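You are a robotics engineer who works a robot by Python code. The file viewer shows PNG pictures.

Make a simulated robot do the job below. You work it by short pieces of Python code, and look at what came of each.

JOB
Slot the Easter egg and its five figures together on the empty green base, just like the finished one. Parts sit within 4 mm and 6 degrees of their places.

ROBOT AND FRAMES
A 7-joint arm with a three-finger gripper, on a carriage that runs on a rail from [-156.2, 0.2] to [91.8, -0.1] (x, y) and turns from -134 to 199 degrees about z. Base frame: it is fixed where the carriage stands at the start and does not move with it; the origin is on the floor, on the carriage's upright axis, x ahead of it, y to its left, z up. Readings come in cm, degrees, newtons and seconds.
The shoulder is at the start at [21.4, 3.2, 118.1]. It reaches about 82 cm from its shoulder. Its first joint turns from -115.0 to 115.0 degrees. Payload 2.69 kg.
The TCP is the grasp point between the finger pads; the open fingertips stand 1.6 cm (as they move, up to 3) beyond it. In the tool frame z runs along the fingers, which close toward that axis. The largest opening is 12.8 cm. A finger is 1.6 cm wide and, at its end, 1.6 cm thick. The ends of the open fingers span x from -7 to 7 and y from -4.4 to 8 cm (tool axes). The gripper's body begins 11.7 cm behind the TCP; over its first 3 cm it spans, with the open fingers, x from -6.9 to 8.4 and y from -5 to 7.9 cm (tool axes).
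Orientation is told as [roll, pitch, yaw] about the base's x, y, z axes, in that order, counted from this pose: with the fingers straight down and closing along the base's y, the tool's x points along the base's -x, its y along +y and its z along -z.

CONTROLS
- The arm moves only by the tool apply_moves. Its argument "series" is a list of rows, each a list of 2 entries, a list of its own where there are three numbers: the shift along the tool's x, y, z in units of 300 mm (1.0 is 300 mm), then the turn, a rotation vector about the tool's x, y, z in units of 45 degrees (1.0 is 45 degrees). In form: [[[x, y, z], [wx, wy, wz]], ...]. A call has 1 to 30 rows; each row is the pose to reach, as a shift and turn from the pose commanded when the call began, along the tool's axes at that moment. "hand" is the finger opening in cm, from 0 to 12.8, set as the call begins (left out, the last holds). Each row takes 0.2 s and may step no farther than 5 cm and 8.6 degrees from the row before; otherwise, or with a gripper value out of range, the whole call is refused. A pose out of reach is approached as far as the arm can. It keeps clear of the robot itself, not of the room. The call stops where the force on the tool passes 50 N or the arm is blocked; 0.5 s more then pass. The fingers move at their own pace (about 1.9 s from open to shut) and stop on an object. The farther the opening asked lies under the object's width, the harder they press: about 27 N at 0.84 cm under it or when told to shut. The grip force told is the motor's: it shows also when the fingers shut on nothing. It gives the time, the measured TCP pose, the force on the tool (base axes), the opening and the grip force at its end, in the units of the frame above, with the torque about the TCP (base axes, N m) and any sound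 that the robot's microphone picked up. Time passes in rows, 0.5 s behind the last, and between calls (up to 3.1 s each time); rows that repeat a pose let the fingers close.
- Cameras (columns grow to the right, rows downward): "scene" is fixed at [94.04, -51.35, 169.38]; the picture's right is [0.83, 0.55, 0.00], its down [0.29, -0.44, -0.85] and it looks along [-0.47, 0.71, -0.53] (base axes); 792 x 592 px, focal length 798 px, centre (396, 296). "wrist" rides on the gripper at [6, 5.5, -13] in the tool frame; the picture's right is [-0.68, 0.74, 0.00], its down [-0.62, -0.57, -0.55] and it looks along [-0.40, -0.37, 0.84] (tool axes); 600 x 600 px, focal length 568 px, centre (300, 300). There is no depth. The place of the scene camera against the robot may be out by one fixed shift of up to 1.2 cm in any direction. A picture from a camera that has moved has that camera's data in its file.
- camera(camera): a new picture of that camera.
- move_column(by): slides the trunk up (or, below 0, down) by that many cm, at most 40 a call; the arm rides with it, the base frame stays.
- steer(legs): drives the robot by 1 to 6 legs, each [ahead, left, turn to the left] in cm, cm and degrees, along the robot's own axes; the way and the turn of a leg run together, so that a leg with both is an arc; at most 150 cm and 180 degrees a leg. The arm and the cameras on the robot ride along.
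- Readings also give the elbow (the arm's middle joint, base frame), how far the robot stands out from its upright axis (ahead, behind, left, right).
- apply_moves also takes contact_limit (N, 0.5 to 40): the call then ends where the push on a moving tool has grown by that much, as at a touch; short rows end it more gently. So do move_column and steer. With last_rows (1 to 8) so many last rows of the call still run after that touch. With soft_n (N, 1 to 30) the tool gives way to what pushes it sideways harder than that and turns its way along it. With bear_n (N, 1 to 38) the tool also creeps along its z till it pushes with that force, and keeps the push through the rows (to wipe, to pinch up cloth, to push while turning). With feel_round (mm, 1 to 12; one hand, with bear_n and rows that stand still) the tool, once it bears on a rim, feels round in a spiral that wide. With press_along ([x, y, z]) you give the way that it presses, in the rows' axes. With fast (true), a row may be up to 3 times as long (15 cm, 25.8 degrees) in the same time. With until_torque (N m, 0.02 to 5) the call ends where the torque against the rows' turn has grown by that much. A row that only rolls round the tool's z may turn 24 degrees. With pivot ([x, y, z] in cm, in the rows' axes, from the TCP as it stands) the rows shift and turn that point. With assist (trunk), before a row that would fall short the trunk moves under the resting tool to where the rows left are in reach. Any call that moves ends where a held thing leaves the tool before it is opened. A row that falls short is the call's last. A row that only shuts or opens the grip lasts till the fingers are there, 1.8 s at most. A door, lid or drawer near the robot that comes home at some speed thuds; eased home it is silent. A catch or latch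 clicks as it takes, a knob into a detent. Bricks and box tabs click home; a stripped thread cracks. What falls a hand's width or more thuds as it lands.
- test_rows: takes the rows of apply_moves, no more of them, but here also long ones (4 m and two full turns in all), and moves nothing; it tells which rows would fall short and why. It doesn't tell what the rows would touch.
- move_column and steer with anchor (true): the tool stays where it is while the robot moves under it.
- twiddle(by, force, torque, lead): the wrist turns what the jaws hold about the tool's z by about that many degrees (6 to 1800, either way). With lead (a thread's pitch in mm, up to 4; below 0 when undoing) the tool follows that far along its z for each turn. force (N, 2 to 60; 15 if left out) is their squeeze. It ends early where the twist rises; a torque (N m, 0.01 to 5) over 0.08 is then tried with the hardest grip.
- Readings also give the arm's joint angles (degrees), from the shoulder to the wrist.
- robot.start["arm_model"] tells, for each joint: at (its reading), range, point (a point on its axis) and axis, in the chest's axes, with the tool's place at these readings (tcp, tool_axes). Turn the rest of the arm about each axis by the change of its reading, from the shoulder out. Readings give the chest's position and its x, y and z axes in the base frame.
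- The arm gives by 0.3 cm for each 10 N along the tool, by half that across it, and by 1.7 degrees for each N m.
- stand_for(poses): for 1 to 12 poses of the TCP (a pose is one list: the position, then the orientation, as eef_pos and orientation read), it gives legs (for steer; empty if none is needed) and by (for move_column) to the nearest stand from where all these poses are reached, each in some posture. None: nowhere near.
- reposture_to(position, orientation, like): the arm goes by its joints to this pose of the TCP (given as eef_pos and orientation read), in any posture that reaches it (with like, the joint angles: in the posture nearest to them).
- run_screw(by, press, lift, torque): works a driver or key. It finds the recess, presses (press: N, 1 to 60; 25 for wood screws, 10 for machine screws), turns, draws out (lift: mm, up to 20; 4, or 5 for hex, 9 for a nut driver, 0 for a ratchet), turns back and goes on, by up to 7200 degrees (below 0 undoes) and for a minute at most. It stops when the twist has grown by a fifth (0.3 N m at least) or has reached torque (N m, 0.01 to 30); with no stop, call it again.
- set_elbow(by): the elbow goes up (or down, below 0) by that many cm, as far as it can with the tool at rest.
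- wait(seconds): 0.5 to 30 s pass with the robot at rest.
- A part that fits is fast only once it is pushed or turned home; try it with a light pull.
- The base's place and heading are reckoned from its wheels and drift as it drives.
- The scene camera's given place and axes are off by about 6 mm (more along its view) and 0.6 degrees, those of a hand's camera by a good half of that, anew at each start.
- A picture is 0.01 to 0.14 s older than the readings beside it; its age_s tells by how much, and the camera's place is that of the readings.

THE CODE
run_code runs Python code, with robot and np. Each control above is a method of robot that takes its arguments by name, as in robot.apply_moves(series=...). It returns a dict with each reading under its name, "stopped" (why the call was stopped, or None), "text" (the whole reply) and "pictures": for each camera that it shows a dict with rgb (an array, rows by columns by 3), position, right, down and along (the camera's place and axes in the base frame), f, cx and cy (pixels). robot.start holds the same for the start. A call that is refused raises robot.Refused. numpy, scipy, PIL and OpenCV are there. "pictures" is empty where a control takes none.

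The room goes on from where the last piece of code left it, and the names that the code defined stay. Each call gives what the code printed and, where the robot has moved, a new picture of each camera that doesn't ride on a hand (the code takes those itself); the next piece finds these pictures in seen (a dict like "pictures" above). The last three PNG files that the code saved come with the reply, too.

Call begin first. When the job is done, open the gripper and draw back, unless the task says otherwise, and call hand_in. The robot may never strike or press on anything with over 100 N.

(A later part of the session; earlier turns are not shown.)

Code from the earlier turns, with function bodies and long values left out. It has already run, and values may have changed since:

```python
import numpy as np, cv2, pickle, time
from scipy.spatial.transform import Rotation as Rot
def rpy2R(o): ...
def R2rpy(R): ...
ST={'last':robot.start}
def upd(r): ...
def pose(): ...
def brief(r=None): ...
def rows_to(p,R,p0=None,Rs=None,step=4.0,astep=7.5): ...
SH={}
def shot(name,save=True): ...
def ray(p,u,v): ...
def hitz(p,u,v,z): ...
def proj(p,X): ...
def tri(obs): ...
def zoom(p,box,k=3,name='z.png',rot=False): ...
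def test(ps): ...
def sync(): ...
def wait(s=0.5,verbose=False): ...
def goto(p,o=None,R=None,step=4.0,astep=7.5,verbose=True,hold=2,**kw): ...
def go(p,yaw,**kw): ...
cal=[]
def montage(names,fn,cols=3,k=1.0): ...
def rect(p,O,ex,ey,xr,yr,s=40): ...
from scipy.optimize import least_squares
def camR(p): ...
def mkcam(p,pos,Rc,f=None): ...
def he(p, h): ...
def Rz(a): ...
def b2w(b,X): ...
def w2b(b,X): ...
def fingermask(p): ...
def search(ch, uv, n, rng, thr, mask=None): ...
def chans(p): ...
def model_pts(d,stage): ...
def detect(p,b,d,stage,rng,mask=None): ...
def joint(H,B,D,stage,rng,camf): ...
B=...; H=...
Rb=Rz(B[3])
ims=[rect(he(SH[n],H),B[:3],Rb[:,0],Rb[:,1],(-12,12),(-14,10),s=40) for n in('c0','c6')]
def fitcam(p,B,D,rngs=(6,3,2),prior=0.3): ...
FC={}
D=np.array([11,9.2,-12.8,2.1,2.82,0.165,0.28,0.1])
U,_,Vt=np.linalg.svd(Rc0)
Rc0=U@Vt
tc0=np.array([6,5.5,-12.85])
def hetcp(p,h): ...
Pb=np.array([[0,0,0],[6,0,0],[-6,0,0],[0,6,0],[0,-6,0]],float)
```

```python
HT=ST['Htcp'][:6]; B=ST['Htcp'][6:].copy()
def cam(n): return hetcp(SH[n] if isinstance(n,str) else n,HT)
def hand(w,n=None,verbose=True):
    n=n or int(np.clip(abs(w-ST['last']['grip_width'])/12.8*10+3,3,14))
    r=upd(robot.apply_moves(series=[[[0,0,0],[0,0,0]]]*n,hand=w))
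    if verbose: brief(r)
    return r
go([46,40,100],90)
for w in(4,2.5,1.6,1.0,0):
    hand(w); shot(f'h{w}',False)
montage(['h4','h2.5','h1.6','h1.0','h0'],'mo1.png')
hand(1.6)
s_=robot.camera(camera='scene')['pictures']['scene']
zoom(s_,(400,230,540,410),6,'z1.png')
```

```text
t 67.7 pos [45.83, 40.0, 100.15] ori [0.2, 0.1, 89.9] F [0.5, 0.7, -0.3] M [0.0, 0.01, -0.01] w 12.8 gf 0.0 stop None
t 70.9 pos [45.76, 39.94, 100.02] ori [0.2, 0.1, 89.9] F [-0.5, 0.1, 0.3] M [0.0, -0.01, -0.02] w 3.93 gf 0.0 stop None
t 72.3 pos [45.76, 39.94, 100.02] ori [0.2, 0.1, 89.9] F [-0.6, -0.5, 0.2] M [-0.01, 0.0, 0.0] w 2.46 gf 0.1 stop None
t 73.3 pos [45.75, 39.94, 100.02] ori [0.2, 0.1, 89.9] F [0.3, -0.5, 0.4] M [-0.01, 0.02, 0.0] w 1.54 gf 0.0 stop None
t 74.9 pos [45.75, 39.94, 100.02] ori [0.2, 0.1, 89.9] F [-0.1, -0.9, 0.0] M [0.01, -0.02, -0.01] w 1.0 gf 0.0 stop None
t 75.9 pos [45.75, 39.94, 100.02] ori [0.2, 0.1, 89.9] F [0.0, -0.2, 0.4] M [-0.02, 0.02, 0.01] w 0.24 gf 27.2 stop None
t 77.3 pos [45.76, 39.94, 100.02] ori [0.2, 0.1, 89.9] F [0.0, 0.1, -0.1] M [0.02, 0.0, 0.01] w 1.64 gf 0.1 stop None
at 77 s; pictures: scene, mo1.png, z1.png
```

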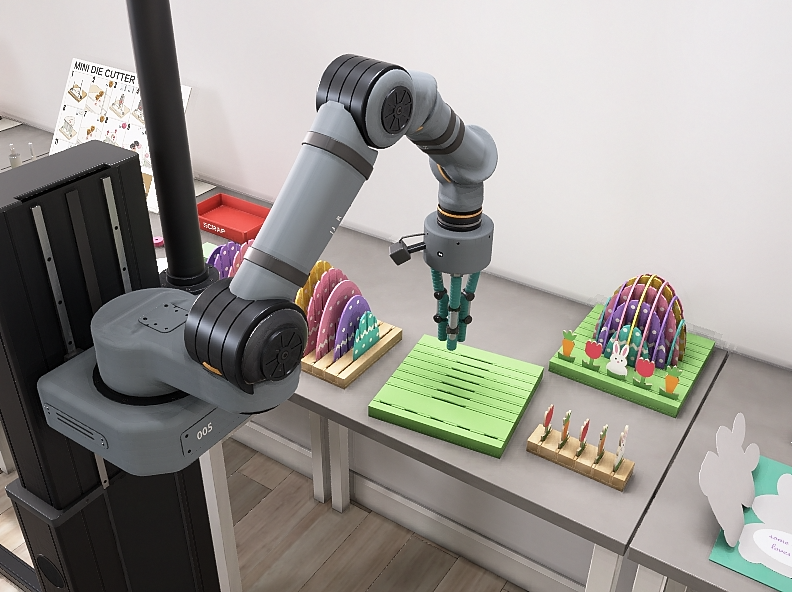

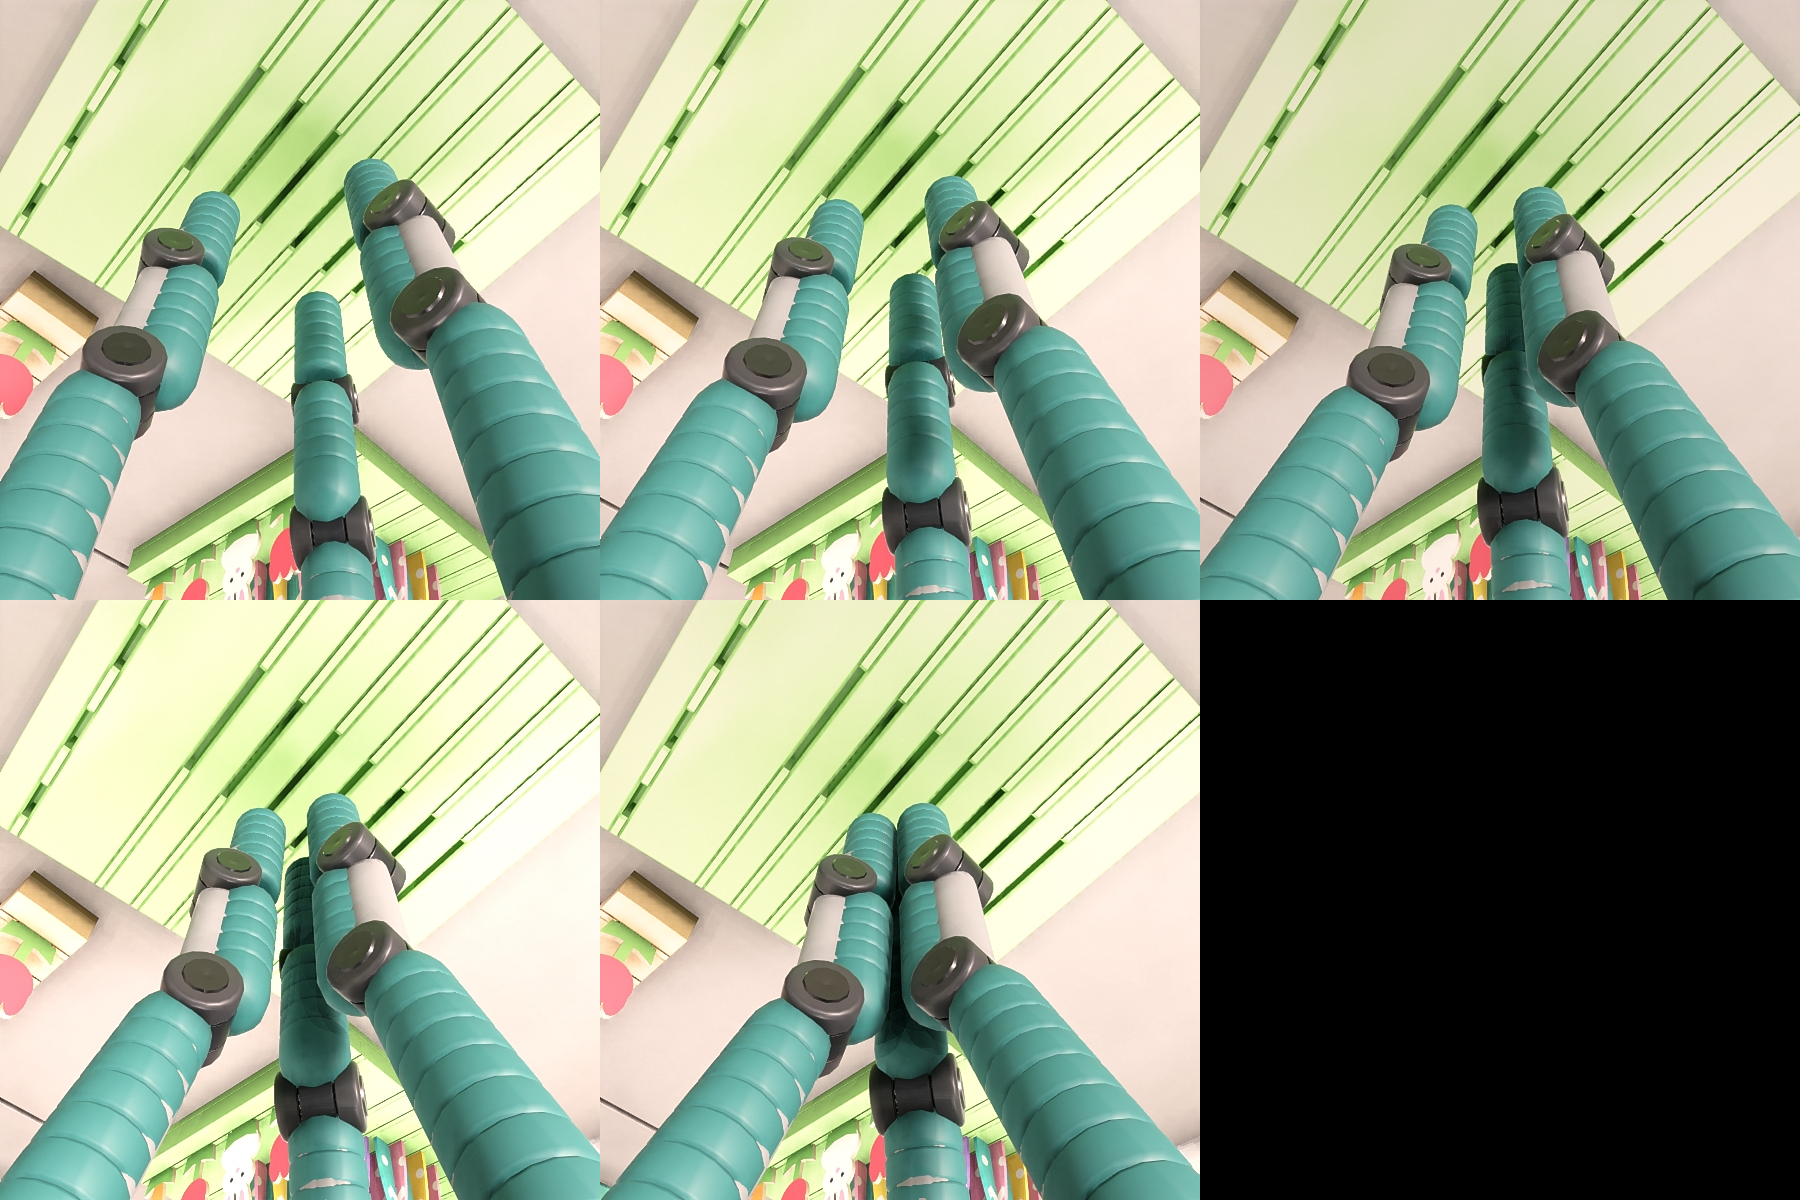

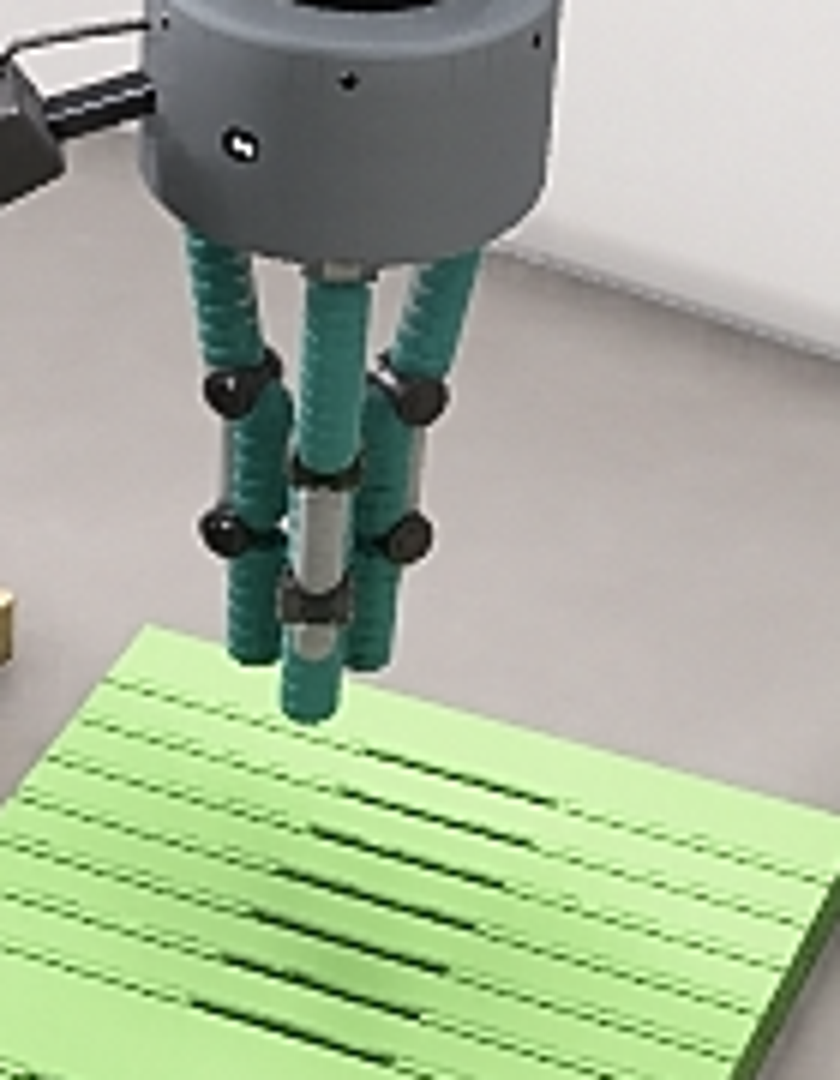

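```python
hand(12.8); go([46,40,108],110,verbose=False)
rk=[]
for i,(p,yaw) in enumerate([([30,41,107],222),([22,41,107],222),([24,37,107],132.5),([14,37,107],132.5),([4,37,107],132.5),([-2,41,107],42.5),([8,41,107],42.5),([13,46,107],-47.5)]):
    r=go(p,yaw,hold=4); shot(f'r{i}',save=False); rk.append(f'r{i}')
print(r['text'])
montage(rk[:2]+rk[5:7],'mo1.png',cols=2); montage(rk[2:5]+rk[7:],'mo2.png',cols=2)
```

```text
t 81.1 pos [45.76, 39.94, 100.02] ori [0.2, 0.1, 89.9] F [0.1, -0.2, 0.6] M [-0.02, -0.01, -0.01] w 12.75 gf 0.0 stop None
t 86.2 pos [29.88, 41.09, 106.98] ori [-0.1, -0.1, -137.9] F [0.0, 0.2, 0.3] M [0.03, 0.03, 0.0] w 12.75 gf 0.1 stop None
t 87.7 pos [21.97, 41.0, 106.99] ori [-0.1, -0.1, -138.0] F [0.6, -0.4, -0.1] M [0.0, 0.0, -0.01] w 12.75 gf 0.1 stop None
t 91.0 pos [23.87, 36.92, 106.97] ori [0.1, -0.1, 132.7] F [0.1, 0.1, 0.5] M [0.06, 0.02, -0.03] w 12.75 gf 0.0 stop None
t 92.7 pos [13.83, 36.94, 107.17] ori [0.2, -0.1, 132.6] F [0.1, 0.2, 0.1] M [0.03, -0.02, 0.01] w 12.75 gf 0.1 stop None
t 94.3 pos [3.93, 37.05, 107.06] ori [0.2, -0.1, 132.6] F [0.2, 0.6, -0.1] M [0.0, 0.01, -0.04] w 12.75 gf 0.1 stop None
t 97.7 pos [-2.08, 40.84, 107.07] ori [0.2, 0.1, 42.3] F [-1.0, 0.3, 0.1] M [0.02, 0.0, 0.01] w 12.75 gf 0.0 stop None
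t 99.3 pos [7.95, 40.94, 107.01] ori [0.2, 0.1, 42.3] F [0.9, 0.5, 0.4] M [-0.01, 0.02, -0.01] w 12.75 gf 0.0 stop None
t 102.8 pos [12.81, 45.99, 106.91] ori [-0.1, -0.1, -47.6] F [0.3, 1.2, -0.1] M [-0.01, -0.04, -0.01] w 12.75 gf 0.2 stop None
t: 102.8
eef_pos: [12.81, 45.99, 106.91]
orientation: [-0.1, -0.1, -47.6]
contact_force: [0.3, 1.2, -0.1]
mean force: [-0.33, 0.2, 0.22]
moment: [-0.01, -0.04, -0.01]
grip_width: 12.75
gripper_force: 0.2
joint angles: [-28.3, -96.8, 47.9, 54.8, -27.5, 92.5, 145.1]
elbow: [26.4, 27.04, 136.6]
joints allow a turn about the tool's z of: [30.0, -320.0]
trunk travel left (down, up): [-80.7, 18.3]
robot x, y, heading: [20.21, -0.34, 0.0]
stands out: [92.7, 197.3, 56.5, 21.9]
chest position: [20.14, 0.02, 119.97]
chest axes: [[1.0, -0.0001, 0.0001], [0.0001, 1.0, 0.0], [-0.0001, 0.0, 1.0]]
at 103 s; pictures: scene, mo1.png, mo2.png
```

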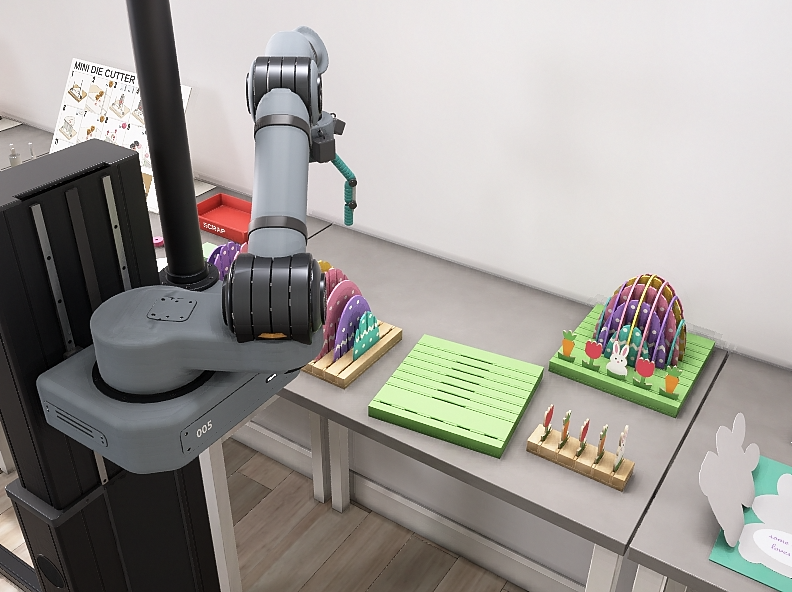

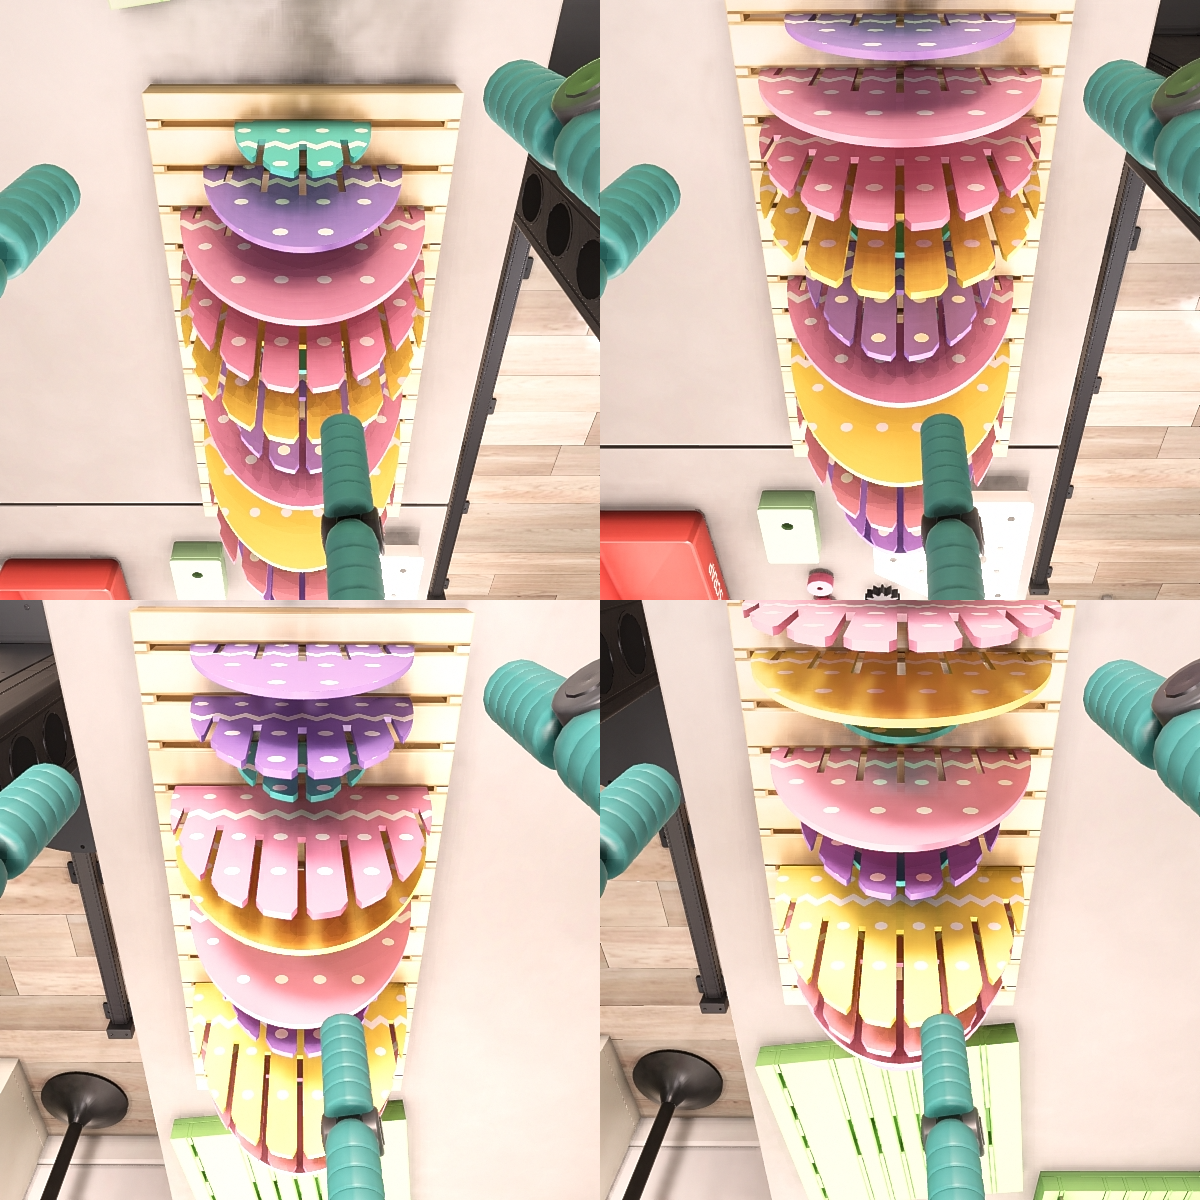

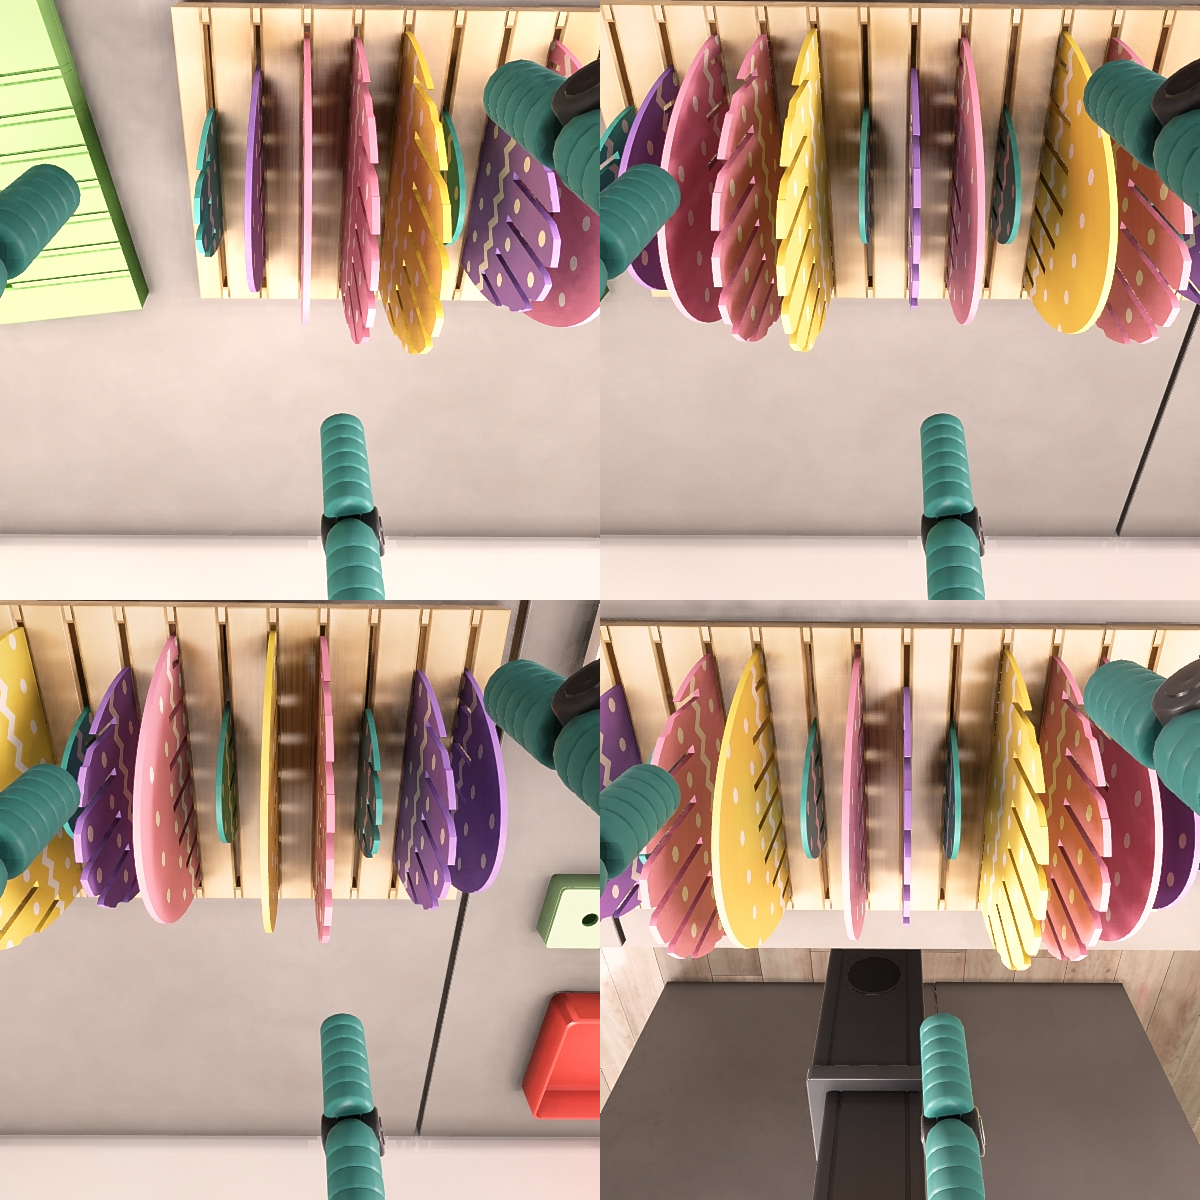

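```python
print(tri([(cam('r0'),463,93),(cam('r2'),173,7)]))
print(tri([(cam('r0'),143,93),(cam('r2'),200,297),(cam('c9'),351,413)]))
print(tri([(cam('r5'),131,13),(cam('r4'),509,9)]))
def grid(im,xr,yr,s,st=1,col=(0,0,255)):
    im=im.copy()
    for x in np.arange(np.ceil(xr[0]/st)*st,xr[1],st):
        u=int(round((x-xr[0])*s)); im[::4,u]=col; cv2.putText(im,f'{x:g}',(u+2,12),0,0.4,(0,0,0),1)
    for y in np.arange(np.floor(yr[1]/st)*st,yr[0],-st):
        v=int(round((yr[1]-y)*s)); im[v,::4]=col; cv2.putText(im,f'{y:g}',(2,v-2),0,0.4,(0,0,0),1)
    return im
for zz in (87.3,):
    ims=[grid(rect(cam(n),[0,0,zz],[1,0,0],[0,1,0],(-8,32),(31,51),s=24),(-8,32),(31,51),24,2) for n in('r0','r2','r3','r4','r5','r7')]
montage(ims,'mo1.png',cols=2)
```

```text
(array([30.399, 32.197, 87.491]), [[-0.1, 0.1], [-0.1, -0.1]])
(array([30.514, 49.968, 86.652]), [[0.1, -6.1], [2.5, -5.0], [-1.8, 6.5]])
(array([-6.644, 32.202, 87.789]), [[0.3, 0.2], [0.3, -0.3]])
at 103 s; pictures: mo1.png
```

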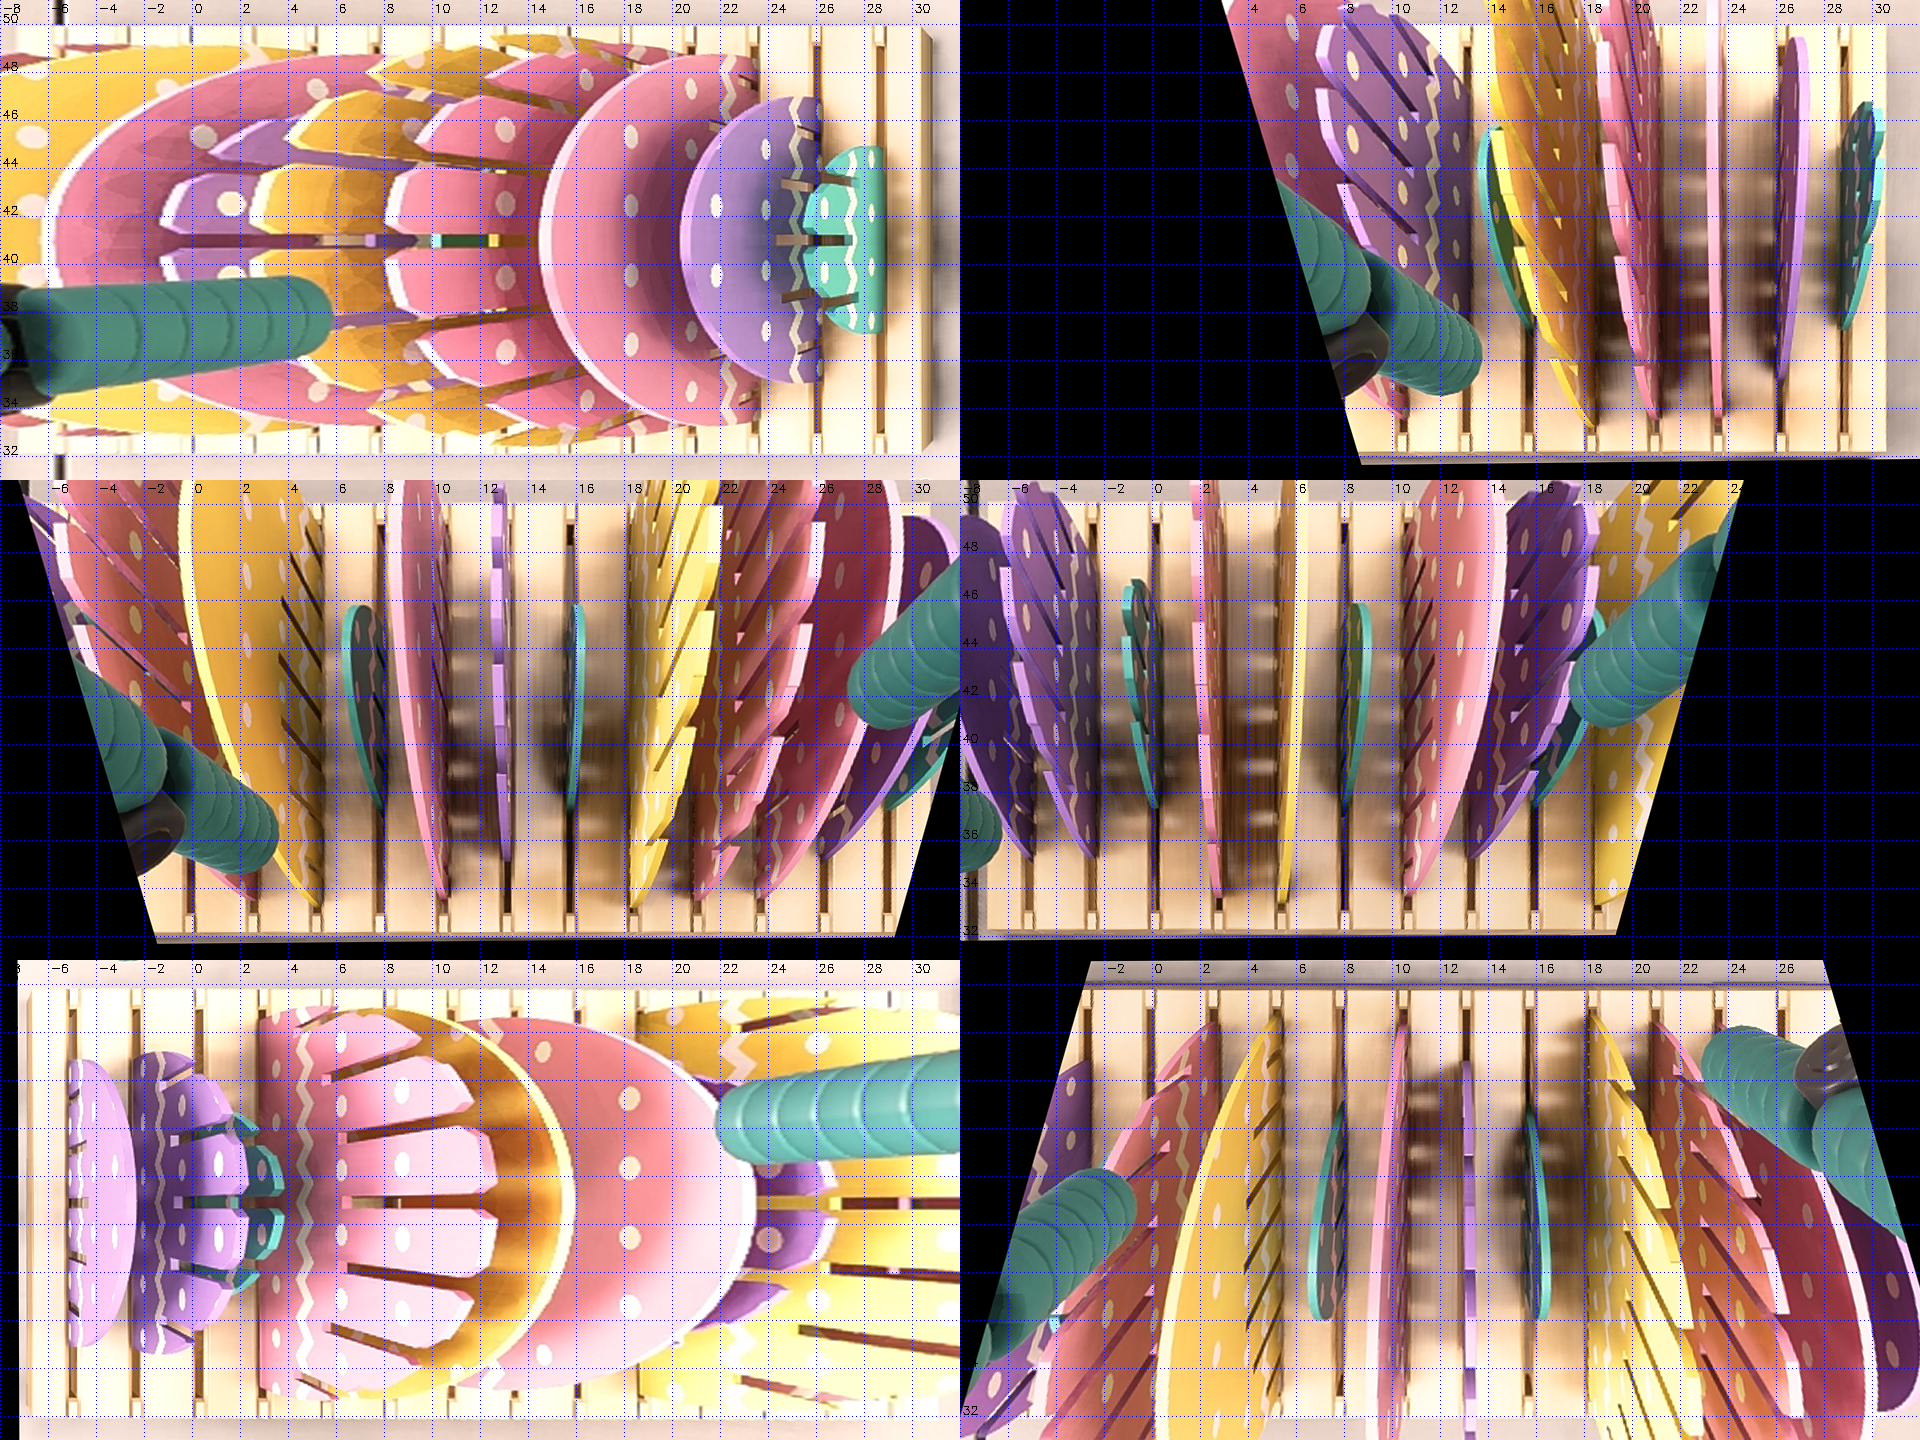

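```python
RX=lambda i:28.78-2.6*i
ims=[]
for n,i,sg in [('r0',0,1),('r0',1,1),('r0',2,1),('r0',3,1),('r1',4,1),('r1',9,1),('r5',10,-1),('r6',6,-1),('r3',9,1)]:
    ims.append(grid(rect(cam(n),[RX(i)+0.15*sg,41,0],[0,1,0],[0,0,1],(-9,9),(86,103),s=32),(-9,9),(86,103),32,1))
montage(ims,'mo1.png',cols=3)
```

```text
at 103 s; pictures: mo1.png
```

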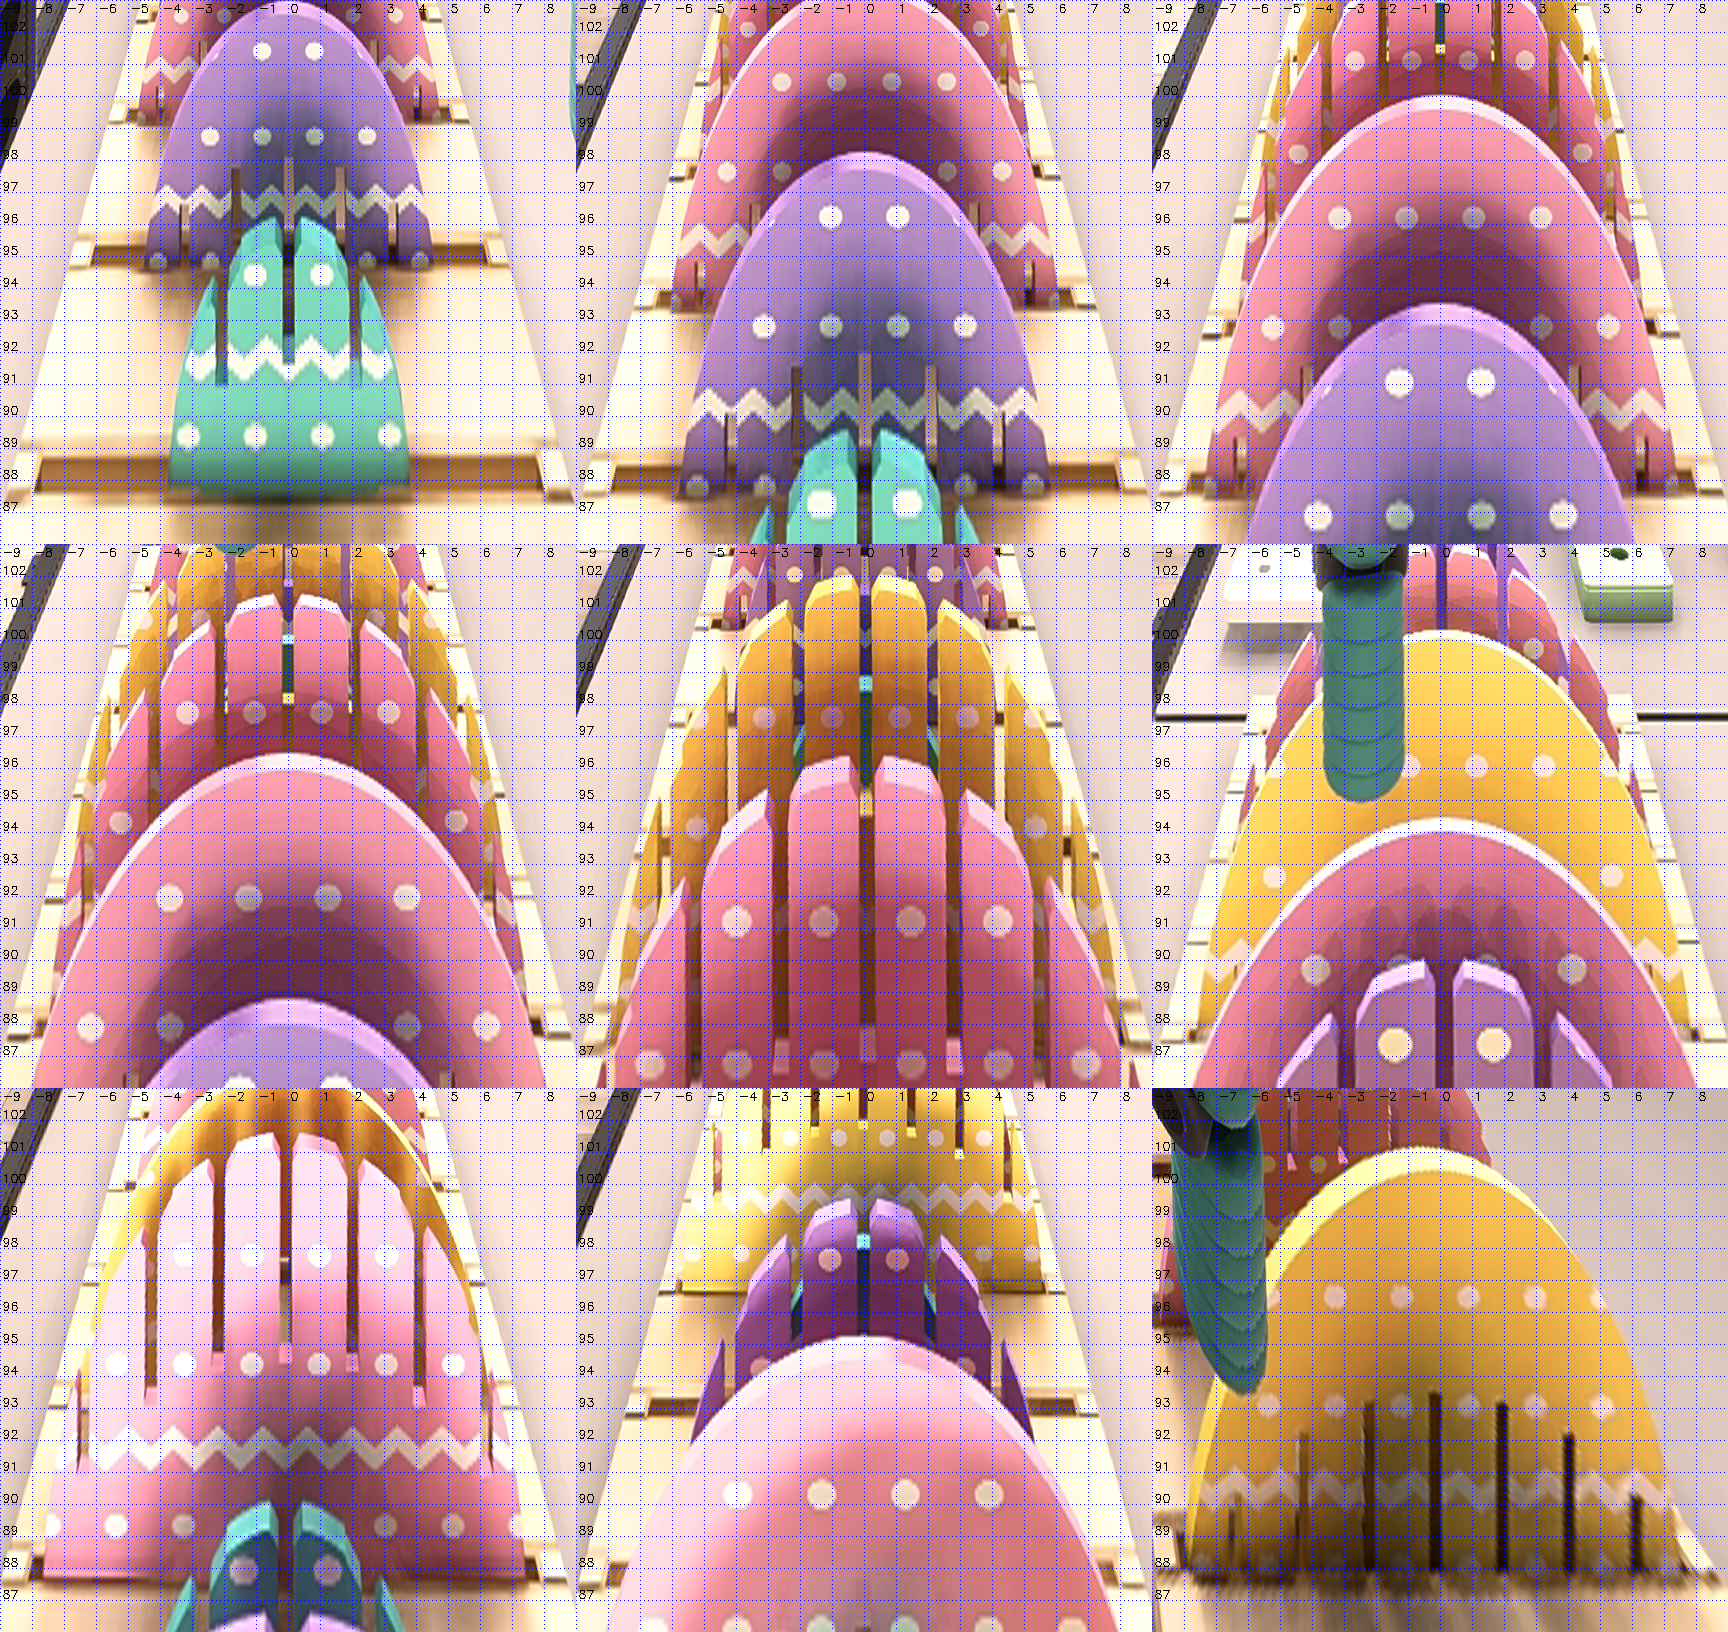

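```python
go([30,41,110],30,verbose=False)
P=b2w(B,[0,-8.6,0])
go([P[0],P[1],106],127.9,hand=1.0)
go([P[0],P[1],92.0],127.9,hold=4); shot('t0')
def down(dz,lim=3,step=0.1,**kw):
    p0,Rs=ST['cmd']; n=min(30,max(1,int(np.ceil(abs(dz)/step))))
    rows=[[(Rs.T@np.array([0,0,-dz*k/n])/30).tolist(),[0,0,0]] for k in range(1,n+1)]
    r=upd(robot.apply_moves(series=rows,contact_limit=lim,**kw))
    if r['stopped']: sync()
    else: ST['cmd']=(p0+[0,0,-dz],Rs)
    brief(r); return r
r=down(1.6,lim=3,step=0.06); print(r['text'])
r=wait(1); print(r['text'])
```

```text
t 108.9 pos [47.72, 34.45, 105.88] ori [0.4, -0.1, 128.0] F [0.1, 0.2, -0.4] M [0.03, 0.01, -0.02] w 0.97 gf 0.1 stop None
t 110.6 pos [47.77, 34.46, 91.99] ori [0.4, 0.0, 127.9] F [0.4, -0.9, 0.0] M [-0.01, 0.0, 0.01] w 0.97 gf 0.1 stop None
t 115.1 pos [47.79, 34.44, 90.93] ori [0.4, 0.0, 127.9] F [0.1, -0.6, -0.1] M [0.01, -0.01, -0.02] w 0.97 gf 0.2 stop stopped in row 20: the force on the tool changed by as much as was asked; the commanded pose now lies on the row's line, as far along as the tool got
t: 115.1
eef_pos: [47.79, 34.44, 90.93]
orientation: [0.4, 0.0, 127.9]
contact_force: [0.1, -0.6, -0.1]
moment: [0.01, -0.01, -0.02]
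grip_width: 0.97
gripper_force: 0.2
joint angles: [9.2, -89.6, 44.6, 104.6, -8.9, 36.0, -56.9]
elbow: [45.21, 19.88, 137.37]
joints allow a turn about the tool's z of: [230.0, -110.0]
trunk travel left (down, up): [-80.9, 18.1]
robot x, y, heading: [20.21, -0.34, 0.0]
stands out: [92.7, 197.3, 41.6, 21.9]
chest position: [20.18, 0.08, 119.29]
chest axes: [[1.0, -0.0001, 0.0001], [0.0001, 1.0, 0.0001], [-0.0001, -0.0001, 1.0]]
stopped in row 20: the force on the tool changed by as much as was asked; the commanded pose now lies on the row's line, as far along as the tool got
t: 116.1
eef_pos: [47.62, 34.49, 90.97]
orientation: [0.4, 0.0, 127.9]
contact_force: [-0.8, 0.2, 0.0]
mean force: [-0.24, -0.3, 0.23]
moment: [0.03, -0.02, 0.01]
grip_width: 0.97
gripper_force: 0.1
joint angles: [9.3, -89.8, 44.5, 104.8, -8.8, 35.8, -56.8]
elbow: [45.49, 19.97, 137.36]
trunk travel left (down, up): [-80.9, 18.1]
robot x, y, heading: [20.21, -0.34, 0.0]
stands out: [92.7, 197.3, 41.5, 21.8]
chest position: [20.19, 0.09, 119.3]
chest axes: [[1.0, -0.0001, 0.0], [0.0001, 1.0, 0.0], [0.0, 0.0, 1.0]]
at 116 s; pictures: scene, t0.png
```

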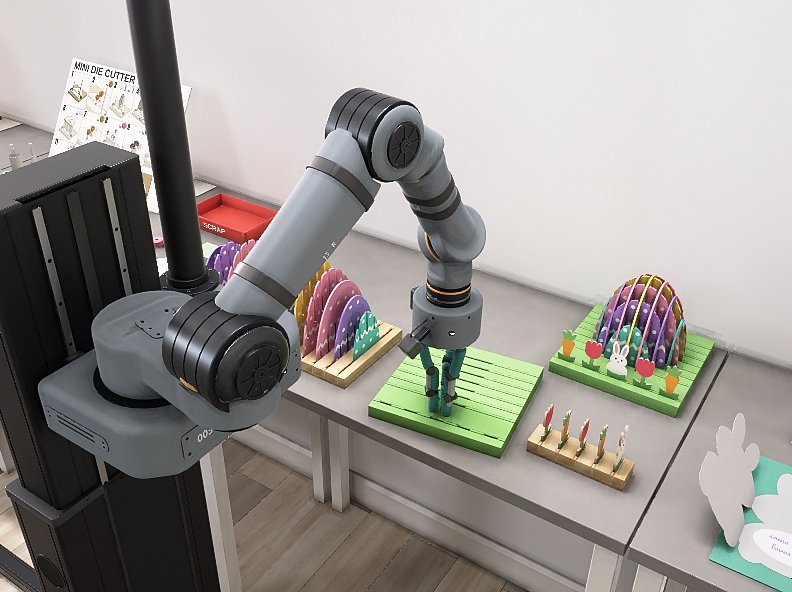

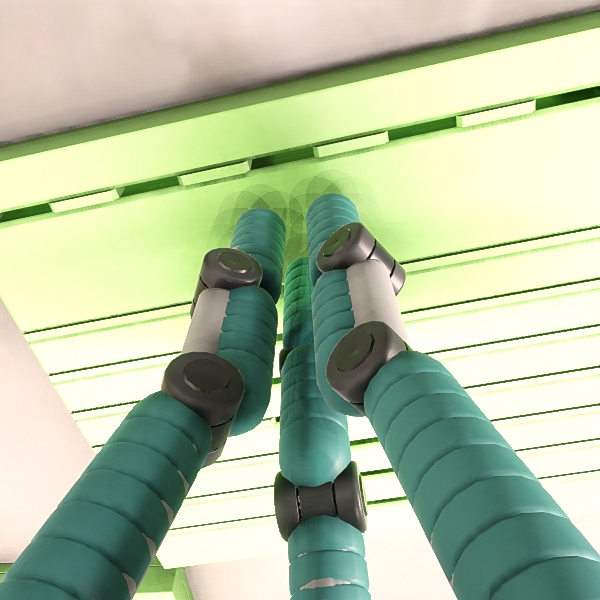

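```python
TIP=3.05
def fingermask(p):
    im=p['rgb'].astype(int); m=((im[...,2]>im[...,0]+15)&(im[...,1]>im[...,0]+15))|((abs(im[...,1]-im[...,0])<14)&(im.max(2)<130))
    return cv2.dilate(cv2.morphologyEx(m.astype(np.uint8),cv2.MORPH_OPEN,np.ones((5,5))),np.ones((13,13)))>0
Rch=Rc0@Rot.from_rotvec(HT[3:],degrees=True).as_matrix(); tch=tc0+Rc0@HT[:3]
def tool_from_cam(q):
    R=camR(q)@Rch.T; return q['position']-R@tch,R
def fitB(p,B0,rngs=(5,2.5,2),mask=None,full=False):
    # base pose (x,y,z,theta) as this picture sees it, given the tool's reading
    b=np.array(B0,float)
    for j,rng in enumerate(rngs):
        stage=0 if j==0 else 1
        Q,nn,ok,K=detect(p,b,D,stage,rng,mask); P=model_pts(D,stage)[0]
        r=least_squares(lambda x:np.r_[(((proj(p,b2w(x,P))-Q)*nn).sum(1))[ok],(x-B0)*[2,2,15,2]],b,loss='soft_l1',f_scale=0.5); b=r.x
    return b,int(ok.sum()),float(np.median(abs(r.fun[:-4])))
P=b2w(B,[0,0,0])
go([P[0],P[1],103],127.9,hold=4)
for k,d in enumerate([0,0,0.1,0.2,0.3,0.3]):
    r=go([P[0]+d,P[1],103],127.9,hold=3,verbose=False); p=shot('tmp',False); b,n,e=fitB(cam(p),B)
    print(d,p['tcp']-[P[0],P[1],103],R2rpy(p['R']),'B-B0',b-B,n,round(e,2),'true',p['tcp']-[P[0],P[1],103]-(b-B)[:3])
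```

```text
t 118.5 pos [46.68, 42.91, 103.23] ori [-0.2, -0.1, 128.0] F [0.2, -0.4, -0.3] M [-0.03, -0.04, 0.04] w 0.97 gf 0.0 stop None
0 [-0.025 -0.146  0.23 ] [ -0.2  -0.1 128. ] B-B0 [ 0.003 -0.005  0.013  0.23 ] 456 0.29 true [-0.028 -0.141  0.217]
0 [-0.025 -0.146  0.23 ] [ -0.2  -0.1 128. ] B-B0 [ 0.002 -0.005  0.007  0.224] 458 0.3 true [-0.027 -0.142  0.223]
0.1 [ 0.105 -0.146  0.25 ] [ -0.2  -0.1 128. ] B-B0 [ 0.048 -0.061  0.029  0.23 ] 457 0.28 true [ 0.057 -0.086  0.221]
0.2 [ 0.105 -0.146  0.25 ] [ -0.2  -0.1 128. ] B-B0 [ 0.045 -0.062  0.033  0.234] 454 0.29 true [ 0.06  -0.085  0.217]
0.3 [0.285 0.094 0.11 ] [ -0.2  -0.1 128. ] B-B0 [ 0.091  0.101 -0.011  0.231] 450 0.3 true [ 0.194 -0.007  0.121]
0.3 [0.275 0.094 0.12 ] [ -0.2  -0.1 128. ] B-B0 [ 0.084  0.102 -0.004  0.232] 451 0.29 true [ 0.191 -0.008  0.124]
at 124 s; pictures: scene
```

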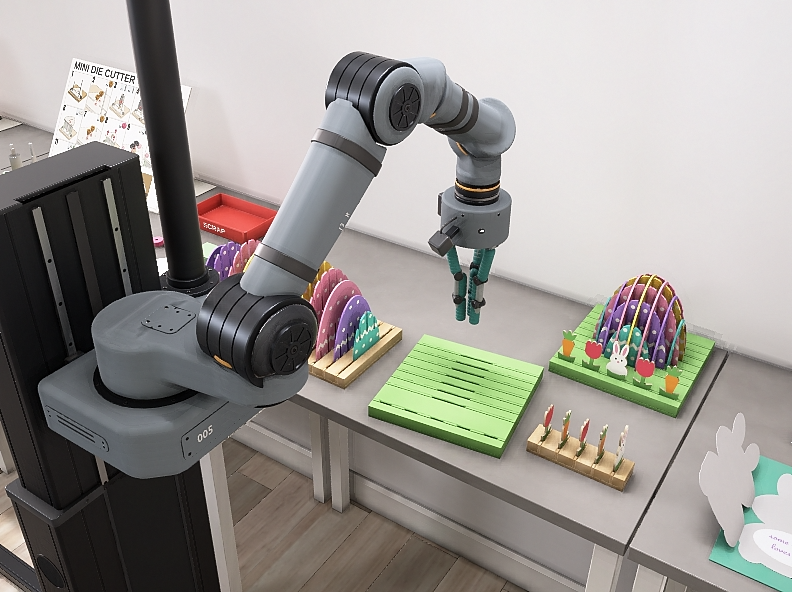

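```python
ims=[]
for n,yr in [('r2',(31.5,34.5)),('r3',(31.5,34.5)),('r4',(31.5,34.5)),('r7',(47.5,50.5)),('r2',(47.5,50.5)),('r3',(47.5,50.5)),('r4',(47.5,50.5)),('r7',(31.5,34.5))]:
    im=rect(cam(n),[0,0,87.75],[1,0,0],[0,1,0],(-8,32),yr,s=45).copy()
    for i in range(14):
        u=int(round((RX(i)+8)*45)); im[::3,u]=(0,0,255)
    for y in(41-8.8,41+8.8,41-8,41+8):
        v=int(round((yr[1]-y)*45))
        if 0<=v<len(im): im[v,::5]=(255,0,0)
    ims.append(im)
montage(ims,'mo1.png',cols=1)
```

```text
at 124 s; pictures: mo1.png
```

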